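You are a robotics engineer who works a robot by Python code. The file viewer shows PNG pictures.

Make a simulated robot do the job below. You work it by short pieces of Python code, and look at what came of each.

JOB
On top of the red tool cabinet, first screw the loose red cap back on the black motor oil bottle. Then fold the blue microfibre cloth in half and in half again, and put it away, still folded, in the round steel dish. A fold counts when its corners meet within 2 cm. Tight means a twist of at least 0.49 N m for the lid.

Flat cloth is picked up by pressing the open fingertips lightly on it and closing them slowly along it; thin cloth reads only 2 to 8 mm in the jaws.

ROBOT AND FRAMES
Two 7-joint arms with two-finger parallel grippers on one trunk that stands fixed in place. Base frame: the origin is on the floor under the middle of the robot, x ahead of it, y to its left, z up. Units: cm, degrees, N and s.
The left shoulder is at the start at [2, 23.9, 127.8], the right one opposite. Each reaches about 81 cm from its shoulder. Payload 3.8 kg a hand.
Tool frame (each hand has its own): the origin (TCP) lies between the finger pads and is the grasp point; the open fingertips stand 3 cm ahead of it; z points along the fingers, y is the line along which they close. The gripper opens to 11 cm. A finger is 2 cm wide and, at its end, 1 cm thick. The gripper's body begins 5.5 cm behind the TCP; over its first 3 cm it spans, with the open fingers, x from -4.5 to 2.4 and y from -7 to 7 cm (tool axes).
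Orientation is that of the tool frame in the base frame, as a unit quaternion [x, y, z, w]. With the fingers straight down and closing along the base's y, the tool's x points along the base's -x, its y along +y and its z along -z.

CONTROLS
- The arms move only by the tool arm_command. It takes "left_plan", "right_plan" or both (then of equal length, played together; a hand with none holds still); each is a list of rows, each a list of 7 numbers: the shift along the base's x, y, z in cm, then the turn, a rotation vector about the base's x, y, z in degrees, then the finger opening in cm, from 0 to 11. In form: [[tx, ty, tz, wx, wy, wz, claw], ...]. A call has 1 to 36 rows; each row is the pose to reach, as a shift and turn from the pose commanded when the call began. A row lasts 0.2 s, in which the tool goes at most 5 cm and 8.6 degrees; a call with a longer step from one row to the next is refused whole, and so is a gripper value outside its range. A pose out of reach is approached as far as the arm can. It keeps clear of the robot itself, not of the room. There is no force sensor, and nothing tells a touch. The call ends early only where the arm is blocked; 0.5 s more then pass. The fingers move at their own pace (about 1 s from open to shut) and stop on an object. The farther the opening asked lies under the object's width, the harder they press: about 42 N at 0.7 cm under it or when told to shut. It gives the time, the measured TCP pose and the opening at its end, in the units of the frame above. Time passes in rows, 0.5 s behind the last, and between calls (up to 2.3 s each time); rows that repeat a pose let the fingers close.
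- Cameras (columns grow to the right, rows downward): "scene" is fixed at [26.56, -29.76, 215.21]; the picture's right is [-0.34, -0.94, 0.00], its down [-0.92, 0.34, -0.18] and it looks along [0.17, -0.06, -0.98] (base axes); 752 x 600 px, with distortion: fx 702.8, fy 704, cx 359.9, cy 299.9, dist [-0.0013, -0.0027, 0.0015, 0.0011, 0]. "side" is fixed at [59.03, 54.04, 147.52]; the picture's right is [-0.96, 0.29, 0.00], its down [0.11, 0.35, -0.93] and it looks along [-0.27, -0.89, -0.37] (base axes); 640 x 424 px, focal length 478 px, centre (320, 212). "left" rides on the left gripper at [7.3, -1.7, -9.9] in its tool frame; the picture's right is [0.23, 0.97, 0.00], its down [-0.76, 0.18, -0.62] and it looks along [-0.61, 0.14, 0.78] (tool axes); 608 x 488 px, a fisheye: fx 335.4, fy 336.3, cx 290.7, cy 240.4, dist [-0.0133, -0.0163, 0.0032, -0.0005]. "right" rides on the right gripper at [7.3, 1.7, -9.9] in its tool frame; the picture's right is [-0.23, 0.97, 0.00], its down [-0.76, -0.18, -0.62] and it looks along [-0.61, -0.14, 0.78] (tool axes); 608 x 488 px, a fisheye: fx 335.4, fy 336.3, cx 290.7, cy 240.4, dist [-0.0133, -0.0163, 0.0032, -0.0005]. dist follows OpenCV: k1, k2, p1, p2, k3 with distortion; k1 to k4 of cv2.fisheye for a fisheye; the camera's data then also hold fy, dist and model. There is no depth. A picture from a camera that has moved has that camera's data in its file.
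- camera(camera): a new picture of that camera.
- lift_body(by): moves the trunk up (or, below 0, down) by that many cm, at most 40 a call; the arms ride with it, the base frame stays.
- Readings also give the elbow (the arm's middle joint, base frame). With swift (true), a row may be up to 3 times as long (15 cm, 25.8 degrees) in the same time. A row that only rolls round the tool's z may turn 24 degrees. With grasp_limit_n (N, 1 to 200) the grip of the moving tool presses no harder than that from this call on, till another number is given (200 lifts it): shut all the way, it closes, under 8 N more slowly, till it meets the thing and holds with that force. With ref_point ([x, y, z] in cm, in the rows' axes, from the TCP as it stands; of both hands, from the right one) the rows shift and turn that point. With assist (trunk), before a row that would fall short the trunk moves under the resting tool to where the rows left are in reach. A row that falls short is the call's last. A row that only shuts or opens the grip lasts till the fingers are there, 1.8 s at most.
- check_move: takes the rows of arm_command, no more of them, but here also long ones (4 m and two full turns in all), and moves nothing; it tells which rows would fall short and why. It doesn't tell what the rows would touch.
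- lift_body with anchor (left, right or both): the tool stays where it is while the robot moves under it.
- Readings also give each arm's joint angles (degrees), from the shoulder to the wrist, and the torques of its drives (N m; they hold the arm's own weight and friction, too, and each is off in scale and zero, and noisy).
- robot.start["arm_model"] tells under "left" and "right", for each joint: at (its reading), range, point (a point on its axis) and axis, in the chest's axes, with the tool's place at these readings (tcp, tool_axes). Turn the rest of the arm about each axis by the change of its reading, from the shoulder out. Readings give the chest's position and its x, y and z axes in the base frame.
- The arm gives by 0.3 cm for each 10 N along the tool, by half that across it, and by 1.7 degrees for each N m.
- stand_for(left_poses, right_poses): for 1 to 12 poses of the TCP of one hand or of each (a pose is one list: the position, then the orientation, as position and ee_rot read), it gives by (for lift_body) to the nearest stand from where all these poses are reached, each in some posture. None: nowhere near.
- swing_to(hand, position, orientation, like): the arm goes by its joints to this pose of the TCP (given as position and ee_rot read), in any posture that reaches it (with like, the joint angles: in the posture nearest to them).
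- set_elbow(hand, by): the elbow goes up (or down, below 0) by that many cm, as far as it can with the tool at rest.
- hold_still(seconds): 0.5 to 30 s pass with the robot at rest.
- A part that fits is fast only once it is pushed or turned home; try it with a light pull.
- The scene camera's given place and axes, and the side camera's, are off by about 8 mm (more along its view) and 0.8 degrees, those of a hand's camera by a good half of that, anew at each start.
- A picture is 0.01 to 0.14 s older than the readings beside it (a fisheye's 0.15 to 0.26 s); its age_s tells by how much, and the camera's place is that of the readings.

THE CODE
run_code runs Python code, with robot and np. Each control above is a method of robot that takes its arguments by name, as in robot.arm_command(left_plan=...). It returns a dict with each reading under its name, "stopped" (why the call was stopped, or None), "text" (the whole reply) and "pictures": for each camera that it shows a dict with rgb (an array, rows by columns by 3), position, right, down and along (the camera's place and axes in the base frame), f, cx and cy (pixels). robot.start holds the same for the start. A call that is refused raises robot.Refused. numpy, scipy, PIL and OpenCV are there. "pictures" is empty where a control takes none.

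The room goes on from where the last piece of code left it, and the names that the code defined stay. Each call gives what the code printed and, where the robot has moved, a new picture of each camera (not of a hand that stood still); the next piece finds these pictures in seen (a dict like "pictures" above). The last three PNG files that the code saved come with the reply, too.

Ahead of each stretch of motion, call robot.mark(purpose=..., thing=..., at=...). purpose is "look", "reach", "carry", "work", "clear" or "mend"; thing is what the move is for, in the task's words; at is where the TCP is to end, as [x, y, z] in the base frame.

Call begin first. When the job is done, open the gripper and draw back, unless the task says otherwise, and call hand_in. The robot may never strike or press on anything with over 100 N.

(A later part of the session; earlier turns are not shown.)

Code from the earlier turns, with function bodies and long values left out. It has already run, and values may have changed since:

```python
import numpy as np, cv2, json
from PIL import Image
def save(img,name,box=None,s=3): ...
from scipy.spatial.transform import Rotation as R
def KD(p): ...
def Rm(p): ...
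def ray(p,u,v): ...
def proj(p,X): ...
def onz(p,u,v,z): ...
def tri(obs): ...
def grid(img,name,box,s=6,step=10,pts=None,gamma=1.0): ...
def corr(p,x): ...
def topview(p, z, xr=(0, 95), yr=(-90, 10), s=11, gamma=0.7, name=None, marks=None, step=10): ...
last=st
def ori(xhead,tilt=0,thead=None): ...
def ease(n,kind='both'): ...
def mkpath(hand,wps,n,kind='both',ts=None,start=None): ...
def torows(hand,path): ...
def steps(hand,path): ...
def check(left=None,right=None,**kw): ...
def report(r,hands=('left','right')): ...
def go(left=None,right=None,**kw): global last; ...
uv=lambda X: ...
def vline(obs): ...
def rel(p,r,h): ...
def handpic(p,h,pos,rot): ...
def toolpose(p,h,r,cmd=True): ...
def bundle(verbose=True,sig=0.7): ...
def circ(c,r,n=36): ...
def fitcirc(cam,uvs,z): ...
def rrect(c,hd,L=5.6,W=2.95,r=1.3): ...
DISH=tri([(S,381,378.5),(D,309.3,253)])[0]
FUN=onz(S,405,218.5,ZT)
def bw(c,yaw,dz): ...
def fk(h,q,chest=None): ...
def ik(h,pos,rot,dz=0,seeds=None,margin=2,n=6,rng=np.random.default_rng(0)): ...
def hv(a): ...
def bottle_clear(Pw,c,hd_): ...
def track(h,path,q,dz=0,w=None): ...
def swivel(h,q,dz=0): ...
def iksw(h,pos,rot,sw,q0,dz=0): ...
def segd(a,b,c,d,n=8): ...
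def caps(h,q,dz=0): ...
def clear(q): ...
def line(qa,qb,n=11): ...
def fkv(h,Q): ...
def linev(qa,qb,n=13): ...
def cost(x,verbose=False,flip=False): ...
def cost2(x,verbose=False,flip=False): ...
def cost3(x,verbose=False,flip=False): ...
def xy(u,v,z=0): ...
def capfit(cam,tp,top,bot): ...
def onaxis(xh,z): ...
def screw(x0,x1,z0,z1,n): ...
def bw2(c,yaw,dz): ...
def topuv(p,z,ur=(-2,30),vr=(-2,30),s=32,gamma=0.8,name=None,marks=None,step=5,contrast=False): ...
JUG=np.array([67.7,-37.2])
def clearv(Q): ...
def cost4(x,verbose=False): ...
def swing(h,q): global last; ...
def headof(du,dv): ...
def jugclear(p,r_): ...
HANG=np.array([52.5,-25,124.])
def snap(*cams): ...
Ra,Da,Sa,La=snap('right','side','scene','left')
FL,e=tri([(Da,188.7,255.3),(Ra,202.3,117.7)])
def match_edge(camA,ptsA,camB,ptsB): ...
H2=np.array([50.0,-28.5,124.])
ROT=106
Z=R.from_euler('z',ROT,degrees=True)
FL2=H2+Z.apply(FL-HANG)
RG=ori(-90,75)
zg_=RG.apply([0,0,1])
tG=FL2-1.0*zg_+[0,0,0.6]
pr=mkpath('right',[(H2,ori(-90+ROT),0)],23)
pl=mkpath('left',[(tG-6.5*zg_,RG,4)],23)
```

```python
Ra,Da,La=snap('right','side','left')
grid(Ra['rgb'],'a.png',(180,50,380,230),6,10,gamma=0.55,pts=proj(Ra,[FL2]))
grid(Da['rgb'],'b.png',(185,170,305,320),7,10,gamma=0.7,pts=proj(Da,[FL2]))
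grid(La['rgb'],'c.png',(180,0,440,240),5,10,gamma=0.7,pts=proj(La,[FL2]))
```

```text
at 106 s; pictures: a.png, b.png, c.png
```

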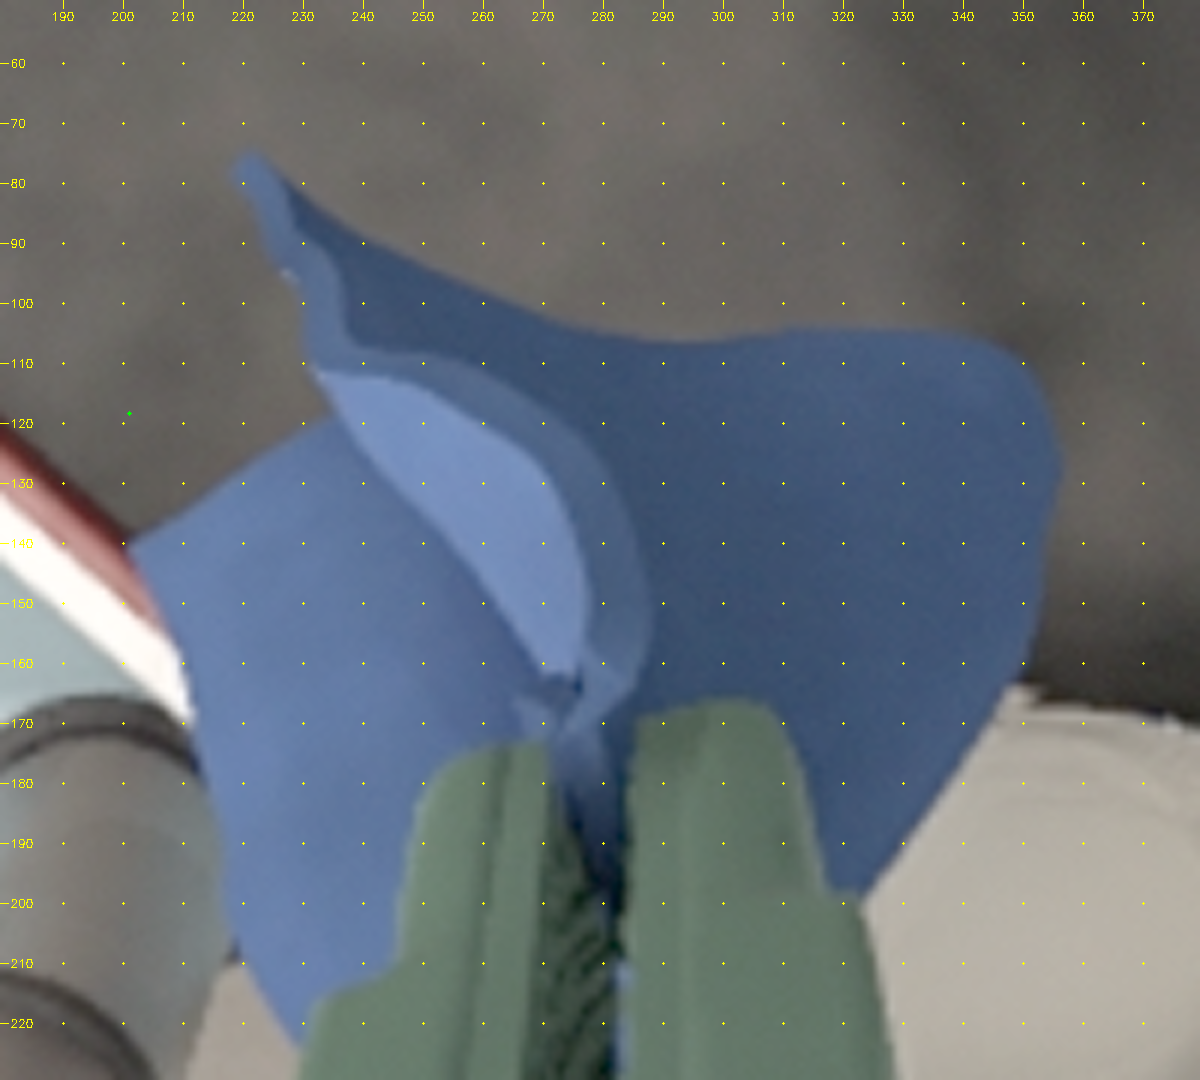

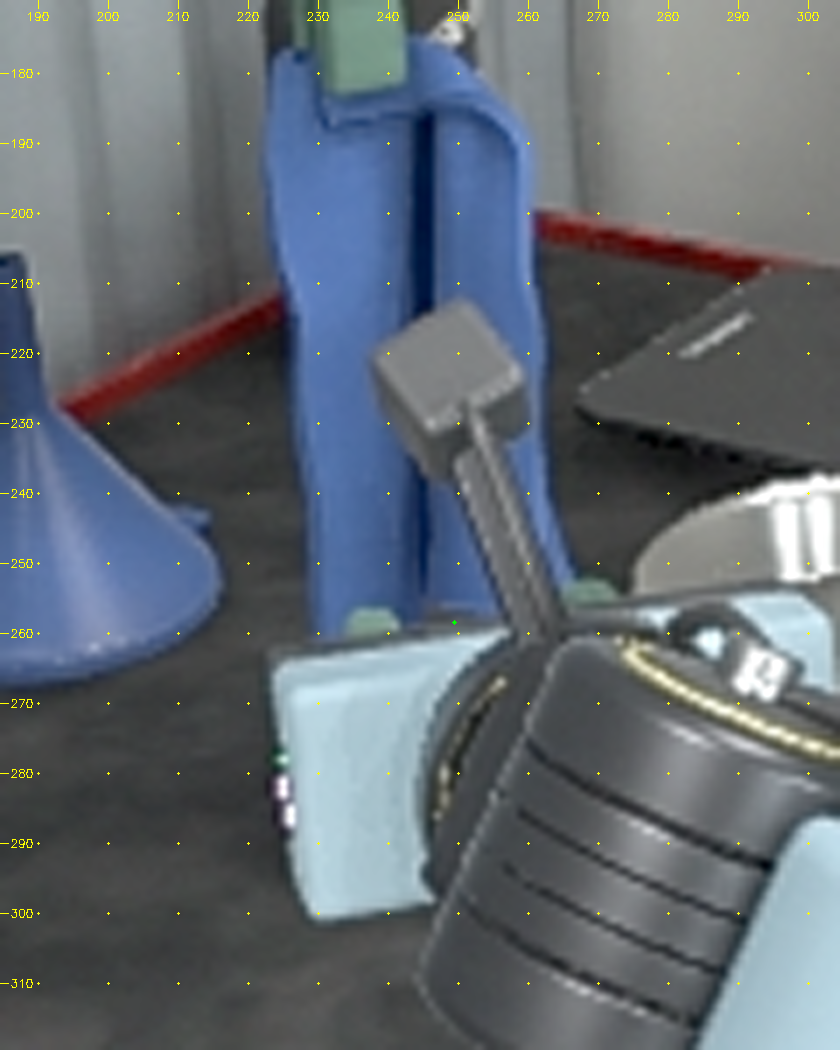

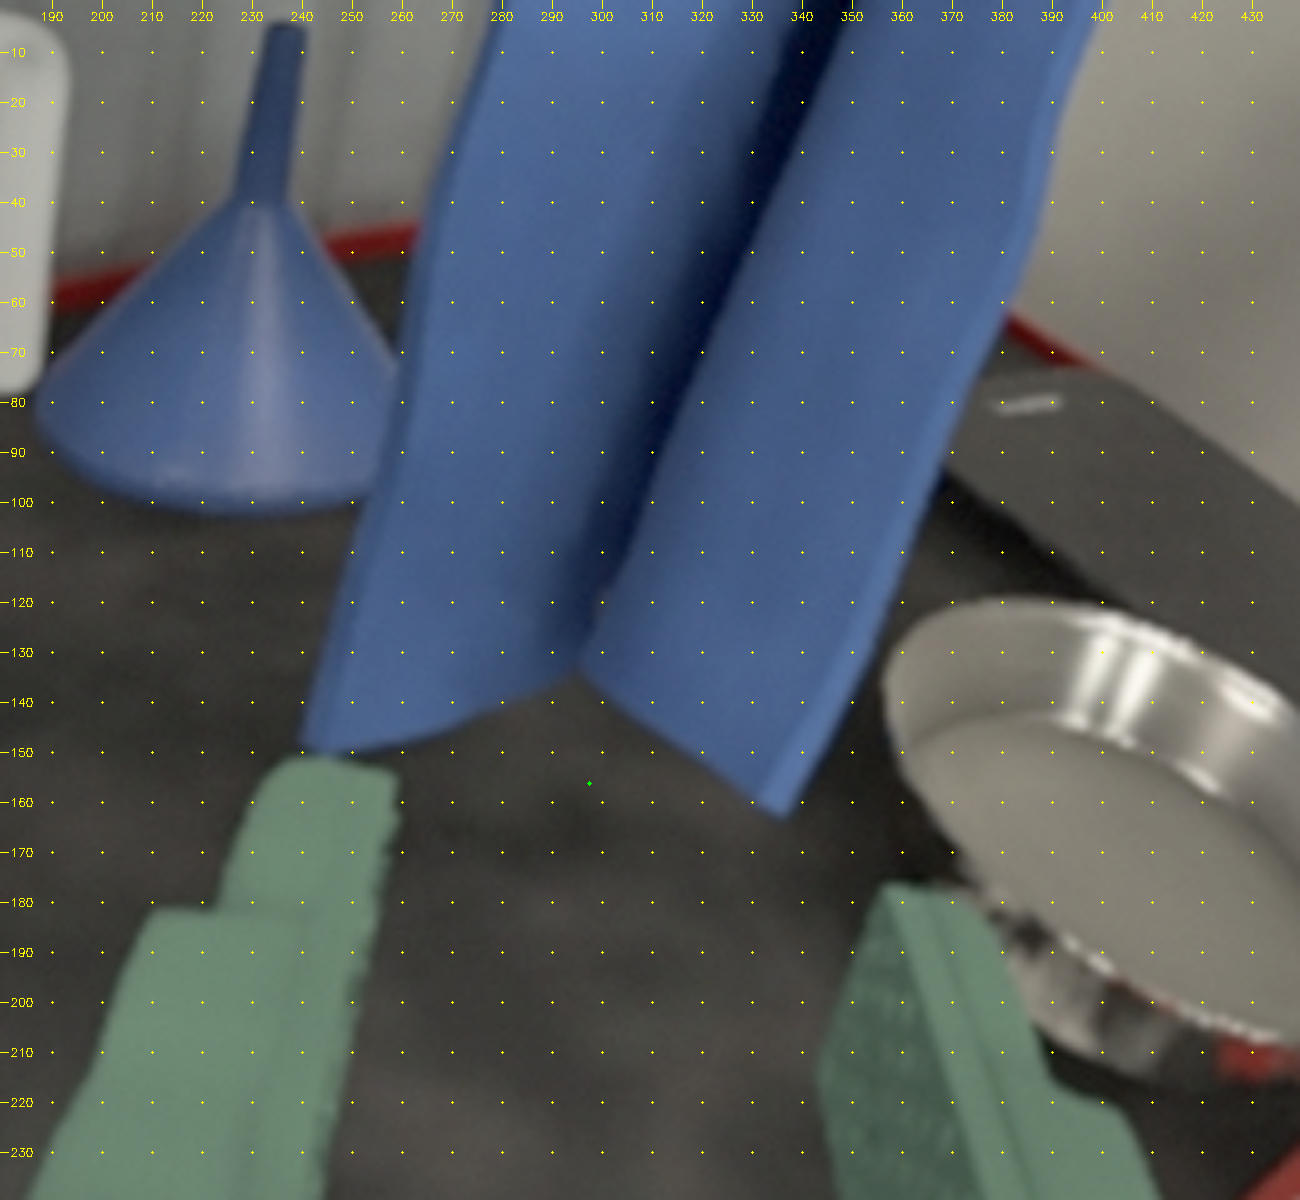

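```python
FL3,e=tri([(Ra,200.7,140.5),(La,334,162)]); print('fl',FL3,e)
print('nr',tri([(Ra,220.5,76.5),(La,242,150)]))
print('lower'); match_edge(Ra,[(210,134),(220,127.5),(232,120.5)],La,[(331,161),(320,152),(305,141),(296,134)])
print('upper'); match_edge(Ra,[(206,151),(211,167),(216,187)],La,[(334,162),(348,138),(362,102),(378,62),(388,25),(396,0)])
Rb,Lb=snap('right','left')
grid(Rb['rgb'],'a.png',(180,50,380,230),4,10,gamma=0.55,pts=proj(Rb,[FL3]))
grid(Lb['rgb'],'c.png',(180,0,440,240),4,10,gamma=0.7,pts=proj(Lb,[FL3]))
```

```text
fl [ 47.2  -21.58 108.72] [0.1, 0.1]
nr (array([ 52.31, -23.04, 107.03]), [0.02, 0.02])
lower
   (210, 134) [ 47.82 -22.37 108.58] [0.0, 0.0] [321. 153.]
   (220, 127.5) [ 48.29 -23.16 108.3 ] [0.0, 0.0] [312. 146.]
   (232, 120.5) [ 48.77 -24.09 107.95] [0.0, 0.0] [304. 140.]
upper
   (206, 151) [ 46.78 -22.22 109.65] [0.0, 0.0] [344. 144.]
   (211, 167) [ 46.52 -23.1  111.94] [0.01, 0.01] [361. 104.]
   (216, 187) [ 46.33 -23.97 114.55] [0.01, 0.01] [379.  58.]
at 106 s; pictures: a.png, c.png
```

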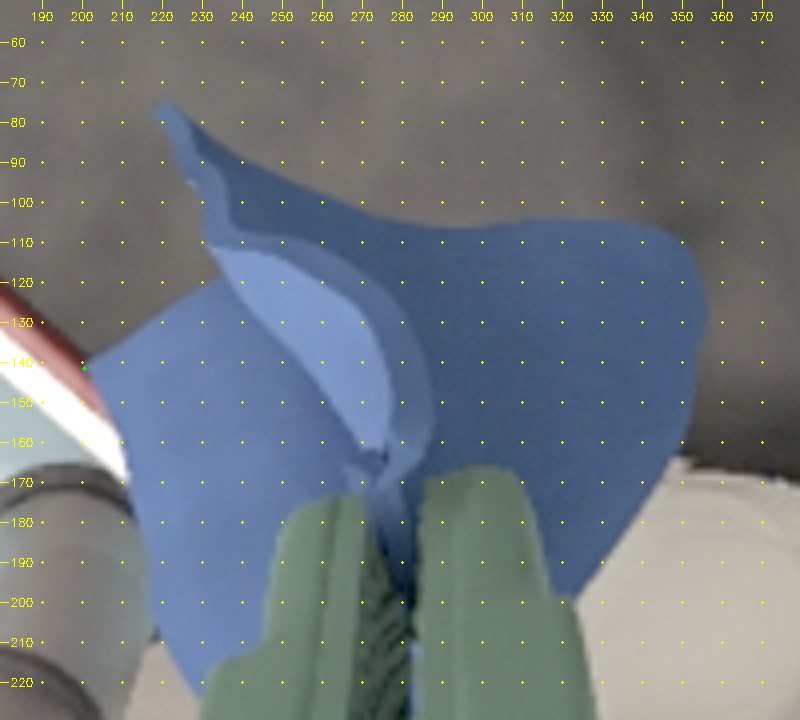

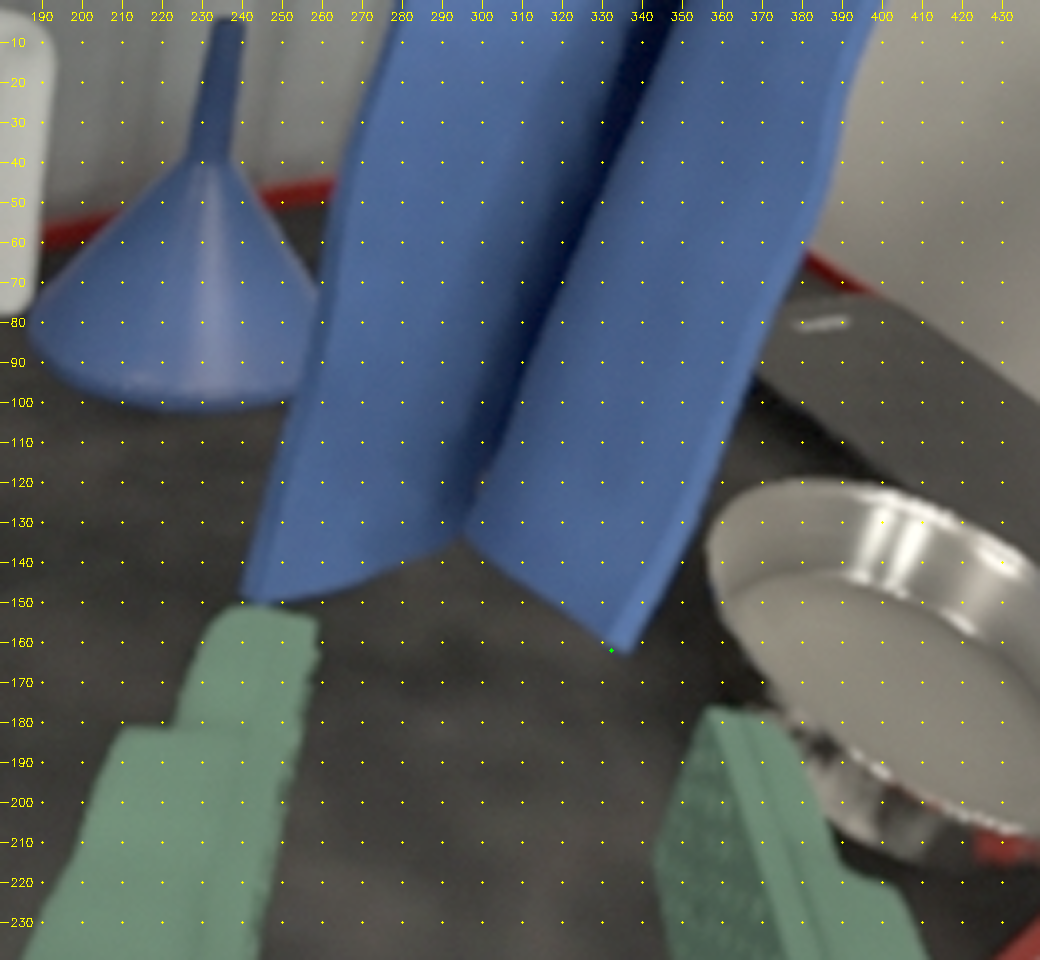

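```python
RG=ori(-75,76); zg_=RG.apply([0,0,1])
PLc=FL3+1.2*np.array([.52,-.82,-.25])+0.9*np.array([-.19,-.42,.89]); tG=PLc-2*zg_; print(tG)
pl=mkpath('left',[(tG-3*zg_,ori(-80,76),3.4),(tG,RG,3.2)],9,ts=[0,.55,1])
pl+=[(tG,RG,g) for g in (2.2,1.2,0.0)]
txt=robot.check_move(left_plan=torows('left',pl))['text']; print(txt,steps('left',pl))
if txt.startswith('every'):
    robot.mark(purpose='reach',thing='blue microfibre cloth',at=[round(float(x),1) for x in tG])
    r=go(left=pl,grasp_limit_n=25); report(r,['right'])
    Rb,=snap('right'); Image.fromarray(Rb['rgb']).save('a.png')
```

```text
[ 47.16 -21.07 109.7 ]
every row is in reach (np.float64(1.4537287773786685), np.float64(3.1879130449501734))
left pos [47.21, -21.32, 109.8] err [ 0.05 -0.25  0.1 ] roterr [-0.1  -0.09 -0.2 ] gap 0.25 
   q [88.0, 3.6, -112.0, 82.5, -63.7, -9.2, -24.3] tq [15.59, -0.24, 7.41, -0.44, -0.08, -0.83, -0.02] elbow [34.23, 23.25, 125.39]
t 109.7 chest [-0.01, 0.0, 127.84] stopped None
right pos [49.86, -28.49, 123.94] err [-0.14  0.01 -0.06] roterr [ 0.13 -0.1   0.1 ] gap 0.42 
   q [102.7, 44.6, -82.5, 82.9, 97.2, -107.1, -156.0] tq [14.56, -1.6, 6.32, -0.62, -0.07, -0.14, -0.15] elbow [26.56, -44.33, 133.54]
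t 109.7 chest [-0.01, 0.0, 127.84] stopped None
at 110 s; pictures: scene, left, side, a.png
```

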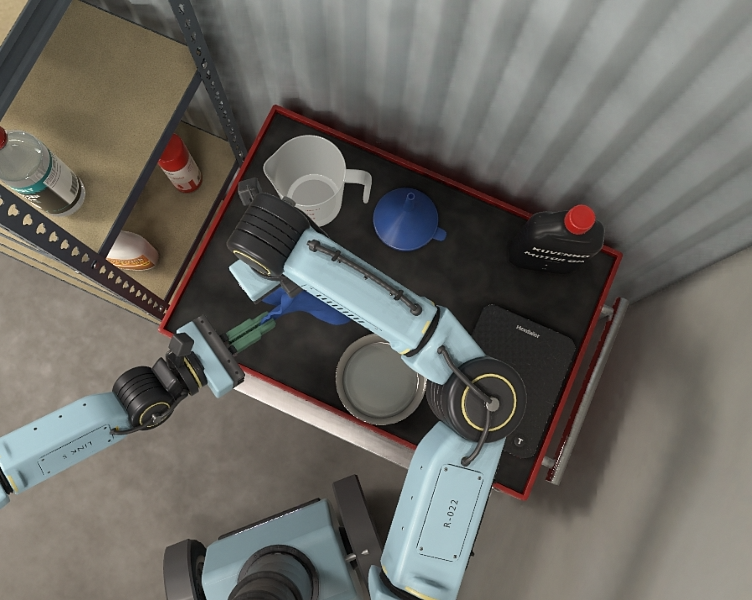

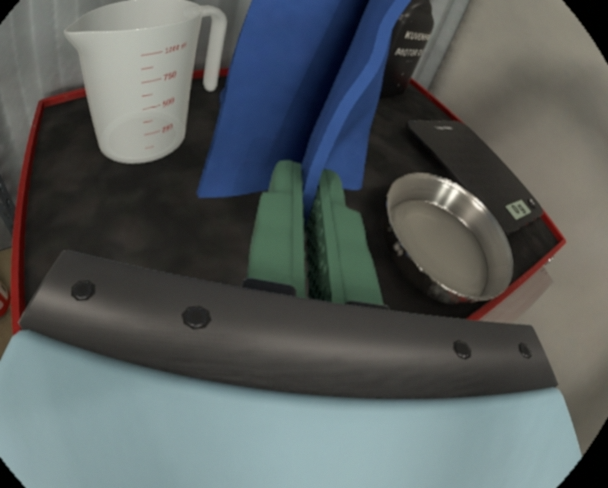

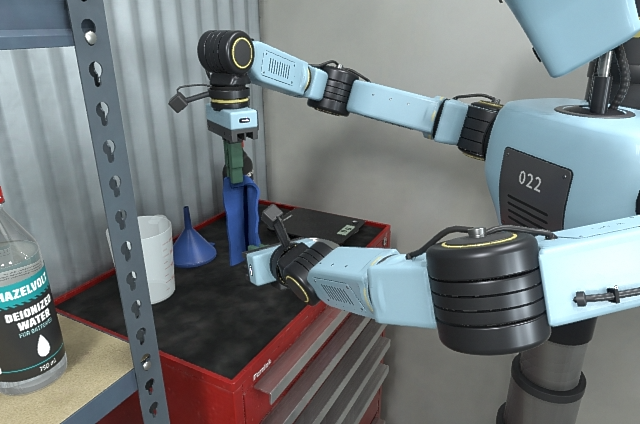

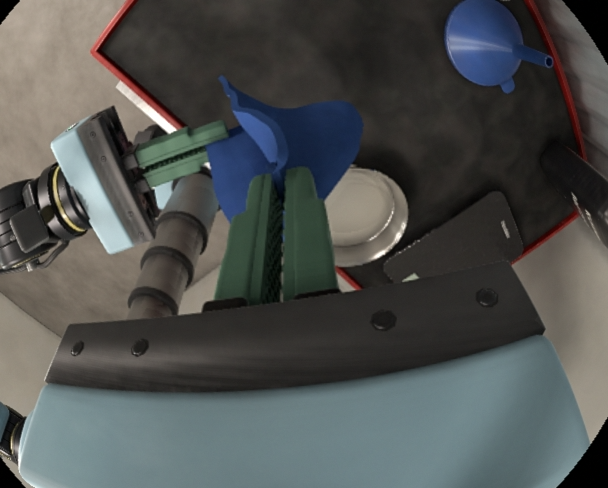

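```python
Wd=hv(-75); Dd=hv(15)
RR=ori(-75); RLf=ori(-75,35)
def rpose(PR): return np.array(PR)+[0,0,3]
def lpose(PL,rot=None): return np.array(PL)-2*(rot or RLf).apply([0,0,1])
PR0=np.array([57.0,-35.0,114.5]); PL0=PR0-15.2*Wd+[0,0,2.8]
pr=mkpath('right',[(rpose(PR0),RR,0)],21); pl=mkpath('left',[(lpose(PL0),RLf,0)],21)
print([round(float(np.linalg.norm(a[0]+a[1].apply([0,0,3])-b[0]-b[1].apply([0,0,2]))),1) for a,b in zip(pr,pl)],steps('right',pr),steps('left',pl))
ex=lambda dd,z:(rpose(PR0+dd*Dd-[0,0,PR0[2]-z]),lpose(PL0+dd*Dd-[0,0,PR0[2]-z]))
e_=[ex(-10,104),ex(-3,97)]
txt=robot.check_move(right_plan=torows('right',pr+[(a,RR,0) for a,b in e_]),left_plan=torows('left',pl+[(b,RLf,0) for a,b in e_]))['text']; print(txt)
if txt.startswith('every'):
    robot.mark(purpose='mend',thing='blue microfibre cloth',at=[round(float(x),1) for x in rpose(PR0)])
    r=go(right=pr,left=pl)
```

```text
[13.1, 13.0, 12.8, 12.6, 12.3, 12.0, 11.7, 11.4, 11.3, 11.4, 11.6, 12.0, 12.5, 13.0, 13.6, 14.1, 14.5, 14.9, 15.1, 15.3, 15.5] (np.float64(0.9613141978282823), np.float64(7.571224361280757)) (np.float64(0.9124870163772942), np.float64(3.4112109759616454))
every row is in reach
left pos [52.75, -19.39, 119.1] err [-0.02 -0.18  0.16] roterr [-0.19  0.02 -0.28] gap 0.26 
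   q [108.6, -11.2, -111.6, 51.7, -46.5, 49.9, -23.4] tq [16.19, 2.98, 4.9, -2.93, 0.1, -0.56, 0.02] elbow [31.61, 15.11, 136.93]
right pos [56.99, -34.89, 117.56] err [-0.01  0.11  0.06] roterr [ 0.16  0.02 -0.3 ] gap 0.44 
   q [98.2, 39.7, -88.7, 59.4, 92.2, -98.8, -84.9] tq [16.48, -1.19, 5.28, -0.36, -0.36, -0.16, 0.01] elbow [28.25, -42.1, 131.85]
t 114.3 chest [-0.05, -0.07, 128.03] stopped None
at 115 s; pictures: scene, right, left, side
```

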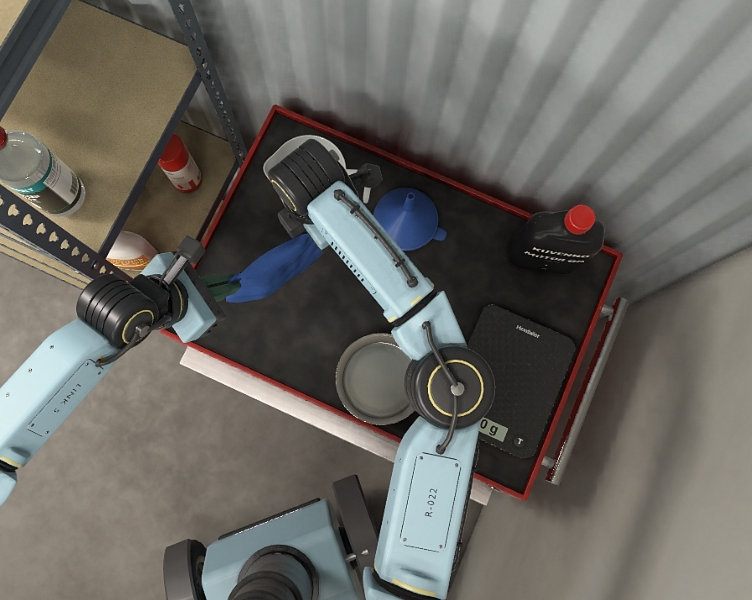

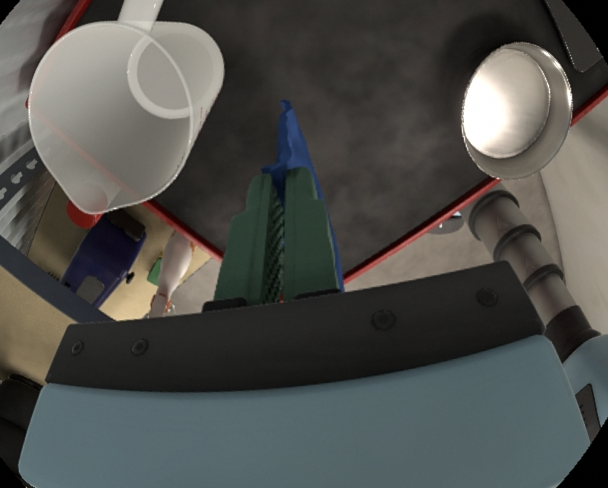

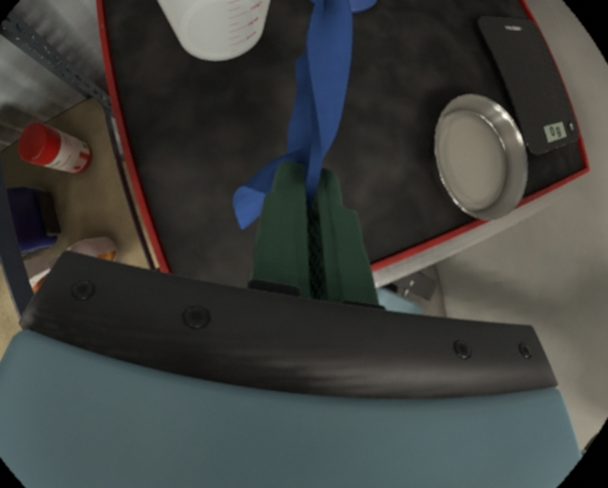

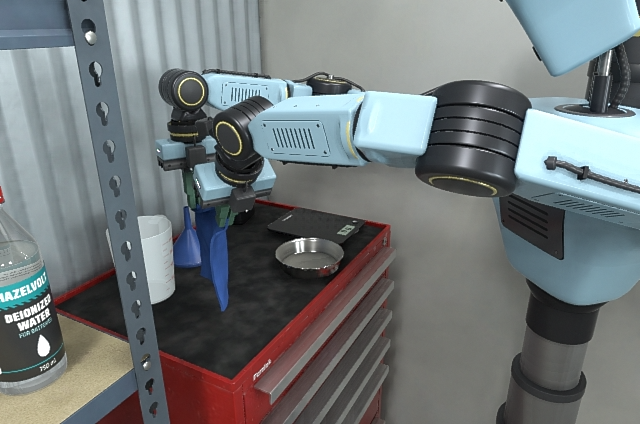

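```python
Ra,Da,La,Sa=snap('right','side','left','scene')
grid(La['rgb'],'a.png',(210,0,390,250),4,10,gamma=0.7)
grid(Da['rgb'],'b.png',(170,190,260,325),7,10,gamma=0.7)
grid(Sa['rgb'],'c.png',(205,215,335,320),8,10,gamma=0.7)
```

```text
at 115 s; pictures: a.png, b.png, c.png
```

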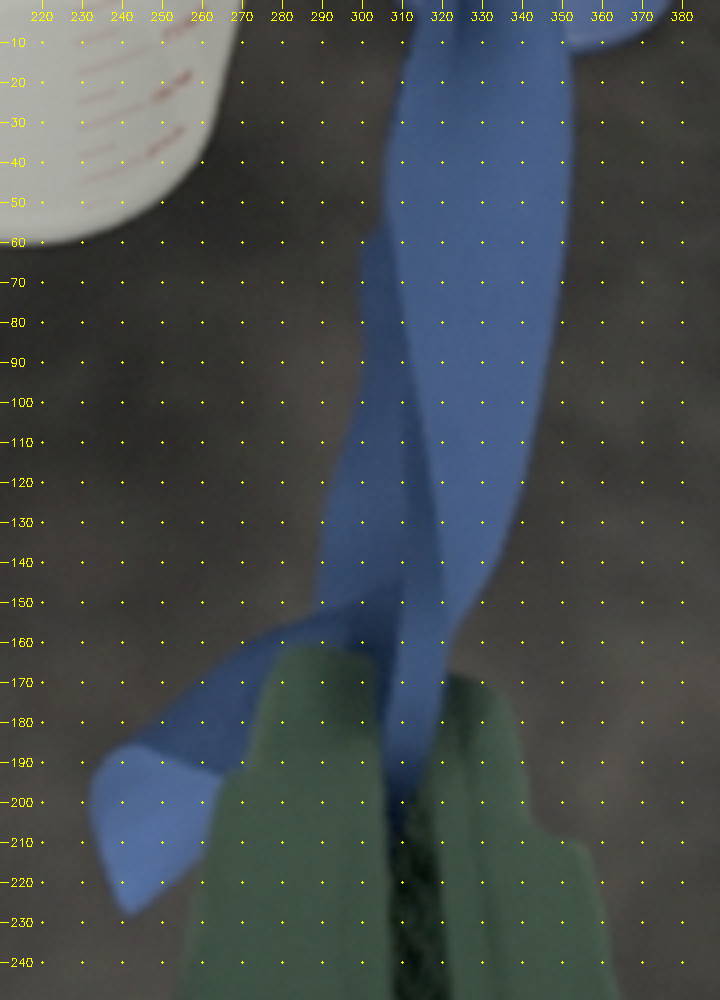

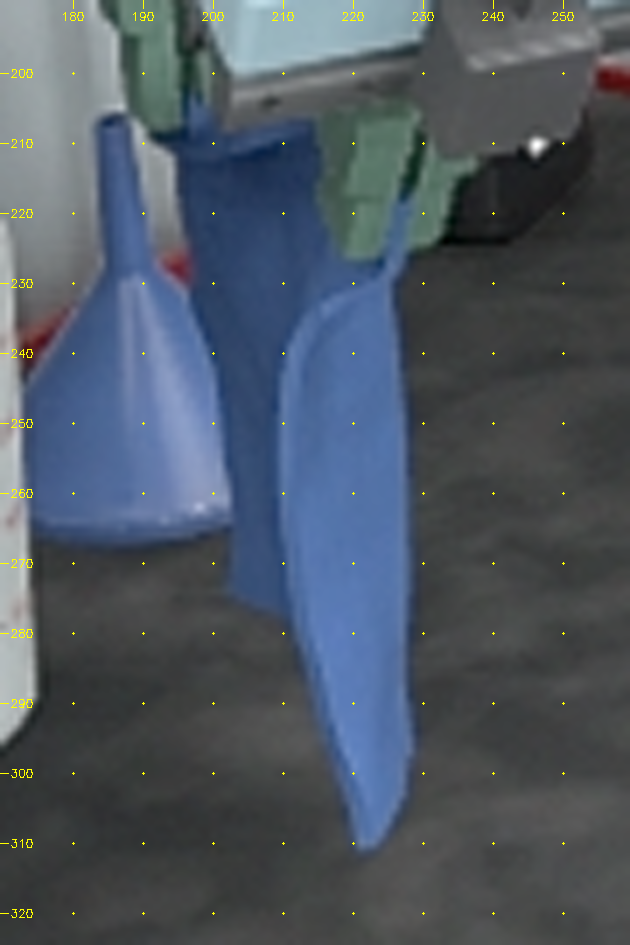

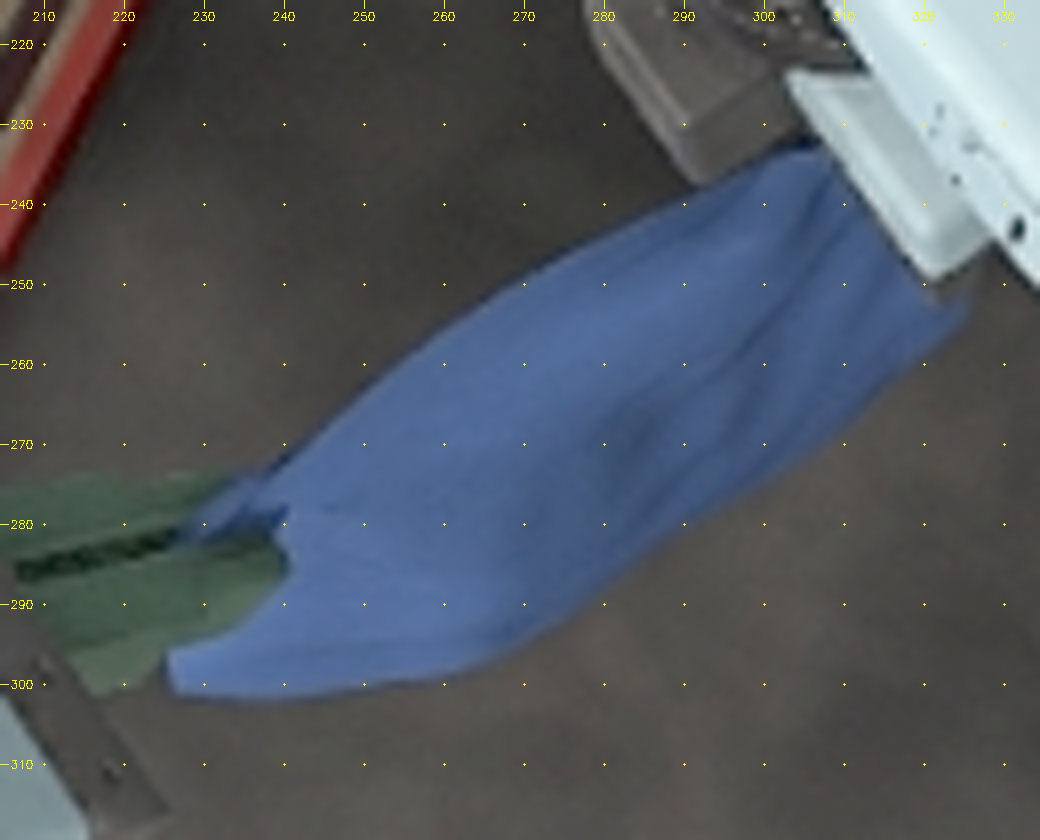

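```python
O2=np.array([52.5,-18.5])
def wd(X): X=np.array(X); return np.array([(X[:2]-O2)@Wd[:2],(X[:2]-O2)@Dd[:2],X[2] if len(X)>2 else 0])
def fromwd(w,d,z): return np.r_[O2+w*Wd[:2]+d*Dd[:2],z]
for n,o in [('nl',[(Da,222,311),(La,242,228),(Sa,225.5,299)]),('nr',[(Da,202.5,275),(Ra,286,101),(Sa,325.5,252),(La,302,57)])]:
    X,e=tri(o); print(n,X,wd(X),e)
print(wd(PR0),wd(PL0),wd(DISH),wd(JUG),wd(FUN),wd(xy(1,1)),wd(xy(15,1)),wd(xy(1,15)))
```

```text
nl [ 54.93 -17.64 101.31] [ -0.2    2.57 101.31] [0.04, 0.13, 0.12]
nr [ 57.23 -35.45  99.48] [17.6   0.18 99.48] [0.37, 0.59, 0.53, 0.26]
[ 17.1    0.08 114.5 ] [  1.9    0.08 117.3 ] [ 13.32 -22.84  99.82] [22.    9.84  0.  ] [33.62 -2.24 96.  ] [-11.07   5.68   0.  ] [-4.06 -6.43  0.  ] [ 1.04 12.7   0.  ]
at 115 s; pictures: none, as the robot has not moved
```

```python
def both(wps,n,ts=None,gl=0,gr=0):
    pr=mkpath('right',[(rpose(fromwd(*a)),RR,gr) for a,b in wps],n,ts=ts); pl=mkpath('left',[(lpose(fromwd(*b)),RLf,gl) for a,b in wps],n,ts=ts); return pl,pr
wps=[((17.1,-0.3,111.6),(1.7,-0.8,113.2)),((17.2,-5,107.5),(1.7,-5.6,109.0)),((17.2,-9.6,103.8),(1.7,-10.2,105.3))]
pl,pr=both(wps,18,ts=[0,.22,.61,1])
txt=robot.check_move(right_plan=torows('right',pr),left_plan=torows('left',pl))['text']; print(txt,steps('right',pr))
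if txt.startswith('every'):
    robot.mark(purpose='work',thing='blue microfibre cloth',at=[round(float(x),1) for x in pr[-1][0]])
    r=go(right=pr,left=pl)
```

```text
every row is in reach (np.float64(1.7366395578651315), np.float64(1.90833280887811e-14))
left pos [42.8, -21.74, 106.84] err [ 0.01 -0.07 -0.1 ] roterr [-0.19  0.02 -0.28] gap 0.26 
   q [108.6, -13.1, -123.0, 77.8, -63.2, 25.0, 4.3] tq [14.86, 3.35, 5.99, -3.3, 0.06, -0.41, -0.06] elbow [31.64, 14.24, 136.09]
right pos [47.67, -37.42, 106.78] err [-0.01  0.18 -0.02] roterr [ 0.07  0.09 -0.05] gap 0.44 
   q [89.3, 60.0, -92.3, 91.1, 89.6, -87.0, -73.7] tq [13.03, 0.68, 6.98, -0.08, -0.16, -0.25, 0.0] elbow [20.67, -50.2, 127.0]
t 118.9 chest [0.08, 0.11, 127.72] stopped None
at 119 s; pictures: scene, right, left, side
```

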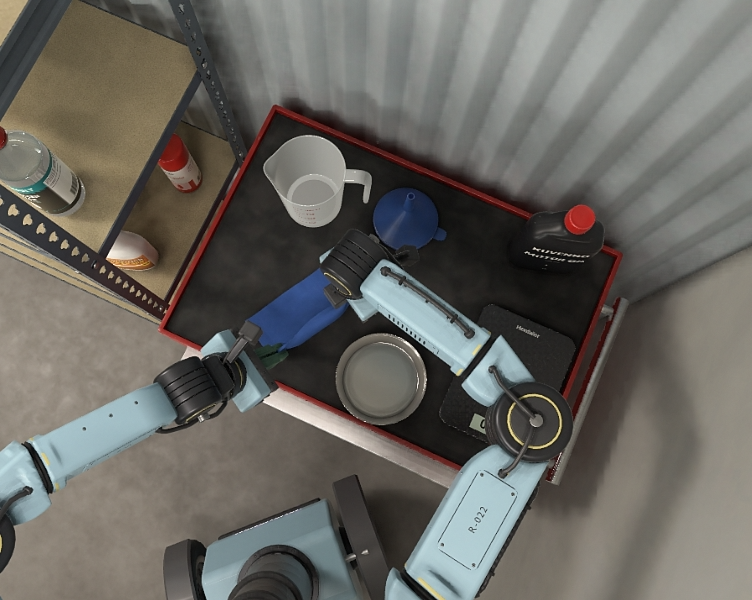

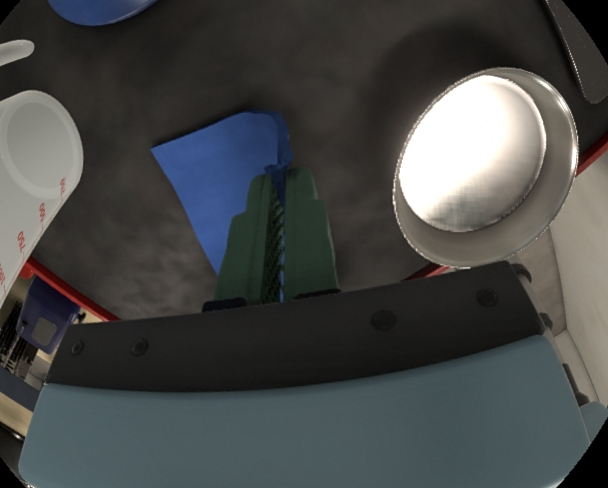

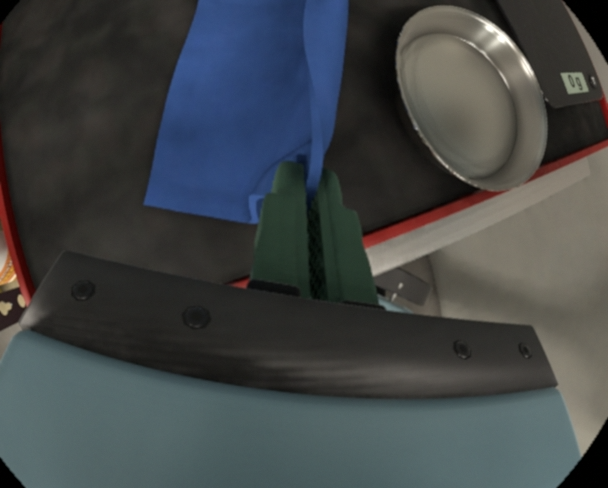

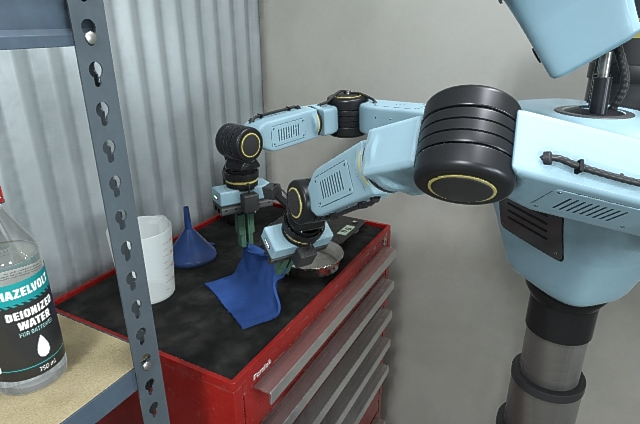

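```python
Ra,Da,La,Sa=snap('right','side','left','scene')
def topwd(p,z,wr=(-5,25),dr=(-16,6),s=36,gamma=0.8,name=None,marks=None,step=1):
    ws=np.arange(wr[0],wr[1],1/s); ds=np.arange(dr[1],dr[0],-1/s)
    Ww,Dv=np.meshgrid(ws,ds); pts=np.c_[O2+Ww.reshape(-1,1)*Wd[:2]+Dv.reshape(-1,1)*Dd[:2],np.full(Ww.size,z)]
    m_=proj(p,pts).reshape(*Ww.shape,2).astype(np.float32)
    im=cv2.remap(np.ascontiguousarray(p['rgb']),m_[...,0],m_[...,1],cv2.INTER_CUBIC); im=(255*(im/255.)**gamma).astype(np.uint8)
    f=lambda u,v:(int(round((u-wr[0])*s)),int(round((dr[1]-v)*s)))
    for u in np.arange(np.ceil(wr[0]/step)*step,wr[1],step):
        cv2.putText(im,'%g'%u,(f(u,0)[0]-6,12),0,0.4,(255,255,0),1)
        for v in np.arange(np.ceil(dr[0]/step)*step,dr[1],step): cv2.circle(im,f(u,v),1 if (u%5 or v%5) else 2,(255,255,0),-1)
    for v in np.arange(np.ceil(dr[0]/step)*step,dr[1],step): cv2.putText(im,'%g'%v,(2,f(0,v)[1]+4),0,0.4,(255,255,0),1)
    if marks is not None:
        for m in marks: cv2.circle(im,f(m[0],m[1]),3,(0,255,0),-1)
    if name: Image.fromarray(im).save(name)
    return im
grid(Da['rgb'],'a.png',(195,220,310,340),9,10,gamma=0.7)
topwd(La,96.3,name='b.png'); topwd(Ra,96.3,name='c.png',gamma=0.6)
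for n,o in [('nl',[(Da,242.5,328.5),(La,143.5,205)]),('nr',[(Da,204.5,283),(Ra,151,150)])]:
    X,e=tri(o); print(n,X,wd(X),e)
```

```text
nl [ 51.63 -18.85  96.16] [ 0.11 -0.93 96.16] [0.05, 0.05]
nr [ 56.87 -36.33  96.62] [18.35 -0.39 96.62] [0.07, 0.07]
at 119 s; pictures: a.png, b.png, c.png
```

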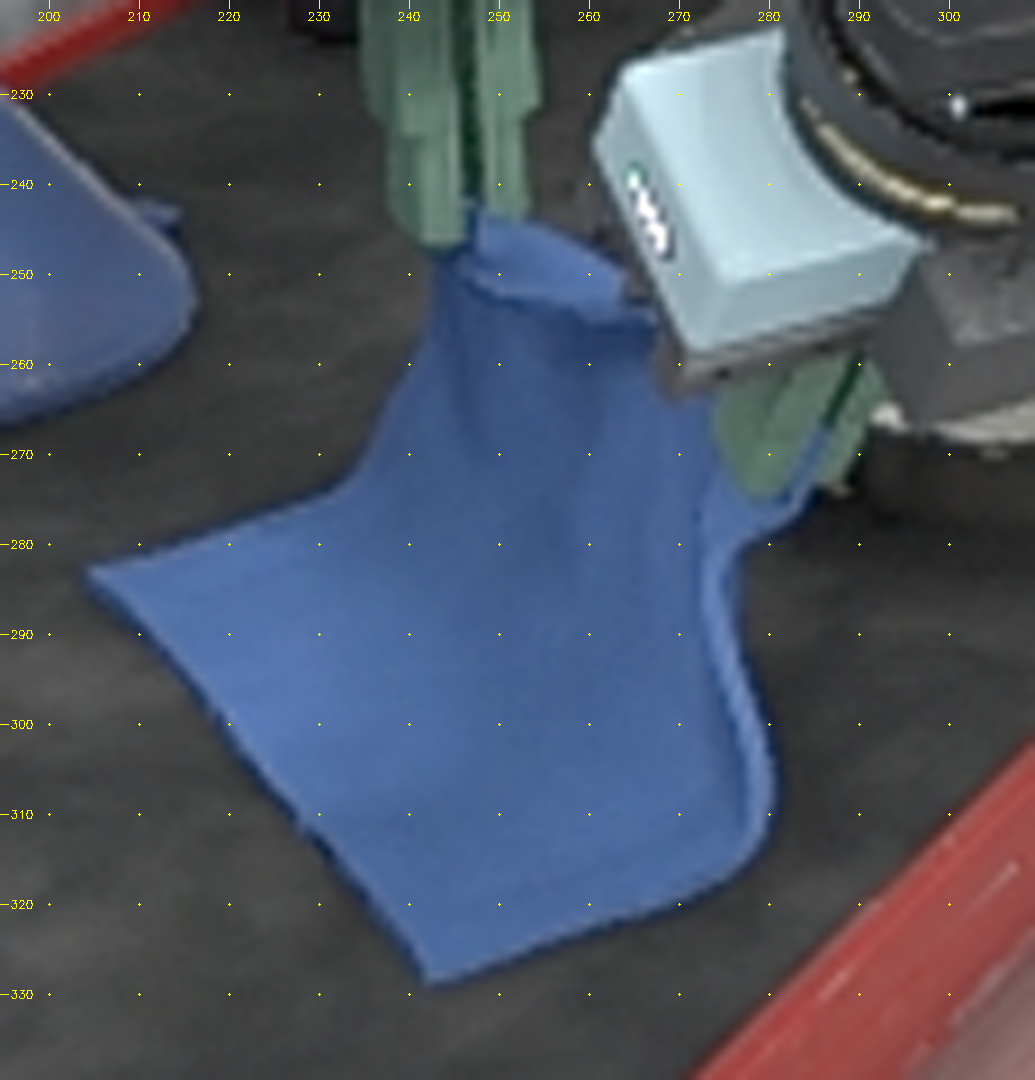

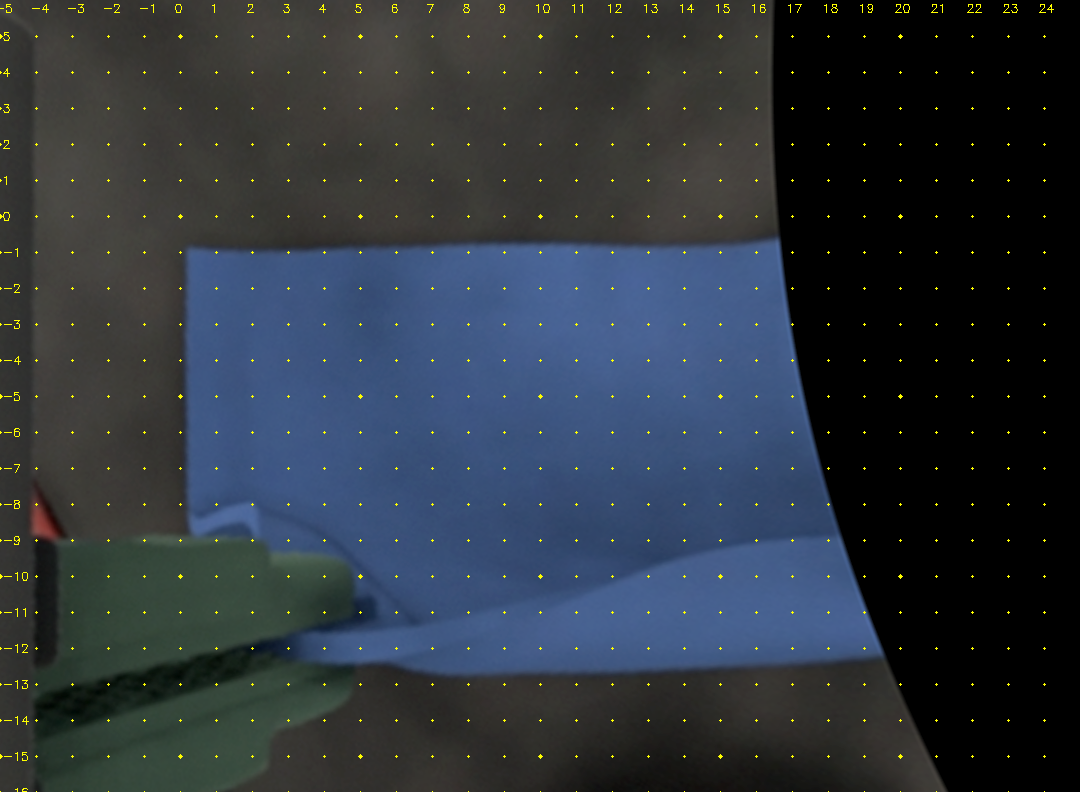

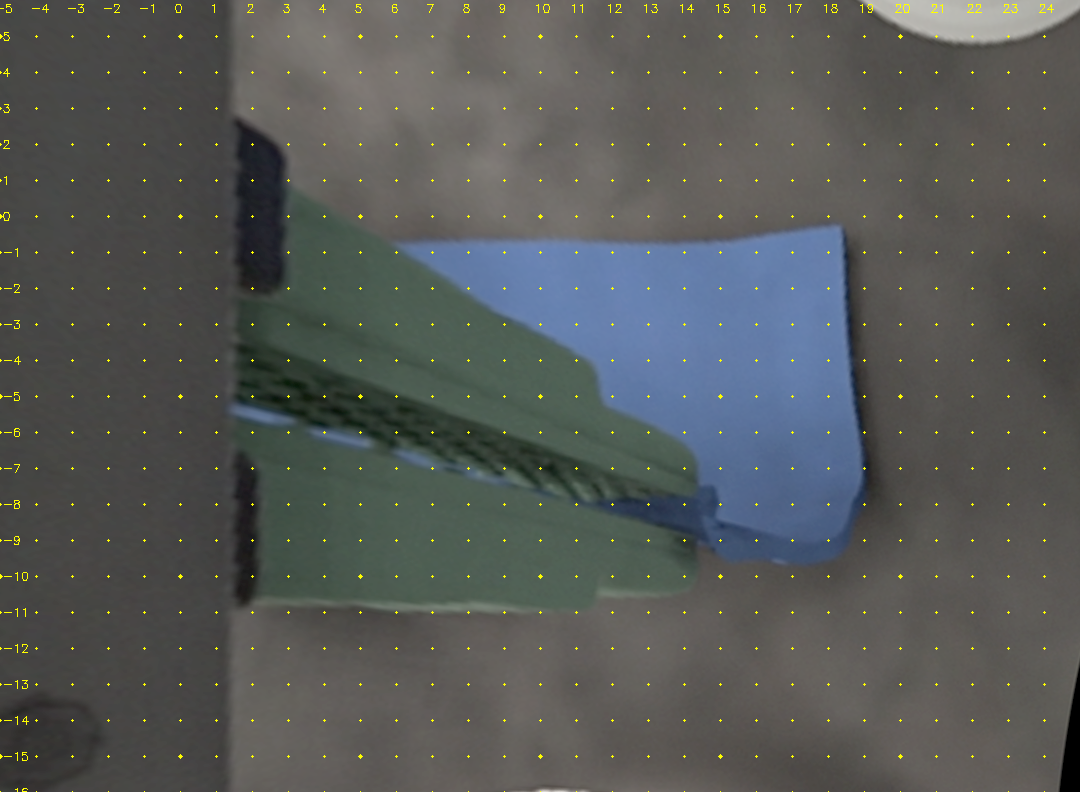

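```python
RL2=ori(-75,26)
pr=mkpath('right',[(rpose(fromwd(17.25,-6.3,102.3)),RR,0),(rpose(fromwd(17.25,-4.3,98.6)),RR,0),(rpose(fromwd(17.25,-4.3,96.8)),RR,0)],14,ts=[0,.38,.78,1])
pl=mkpath('left',[(lpose(fromwd(1.5,-5.8,103.8),ori(-75,31)),ori(-75,31),0),(lpose(fromwd(1.3,-3.2,100.1),RL2),RL2,0),(lpose(fromwd(1.3,-3.2,98.25),RL2),RL2,0)],14,ts=[0,.38,.78,1])
ex=[(pl[-1][0]+1.6*Dd,RL2,3)]
txt=robot.check_move(right_plan=torows('right',pr+pr[-1:]),left_plan=torows('left',pl+ex))['text']; print(txt,steps('right',pr))
if txt.startswith('every'):
    robot.mark(purpose='work',thing='blue microfibre cloth',at=[round(float(x),1) for x in pr[-1][0]])
    r=go(right=pr,left=pl)
    Ra,Da,La,Sa=snap('right','side','left','scene')
    grid(Da['rgb'],'a.png',(195,240,310,350),9,10,gamma=0.7)
    topwd(La,96.6,name='b.png'); topwd(Ra,96.6,name='c.png',gamma=0.6)
```

```text
every row is in reach (np.float64(1.4496559969668479), np.float64(0.0))
left pos [49.49, -19.68, 100.06] err [-0.03  0.06  0.01] roterr [-0.46 -0.07 -0.23] gap 0.26 
   q [92.0, -17.0, -120.3, 50.7, -59.6, 42.4, -17.2] tq [15.29, 0.48, 4.76, -2.56, -0.01, -0.16, -0.02] elbow [32.0, 11.88, 127.42]
right pos [52.8, -36.18, 99.91] err [-0.01  0.1   0.11] roterr [ 0.16  0.02 -0.05] gap 0.44 
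   q [81.5, 49.0, -92.4, 74.2, 87.1, -80.0, -79.3] tq [13.99, 2.29, 5.51, -0.36, -0.38, -0.31, -0.02] elbow [25.05, -46.46, 124.35]
t 122.2 chest [0.05, 0.13, 127.75] stopped None
at 122 s; pictures: scene, right, left, side, a.png, b.png, c.png
```

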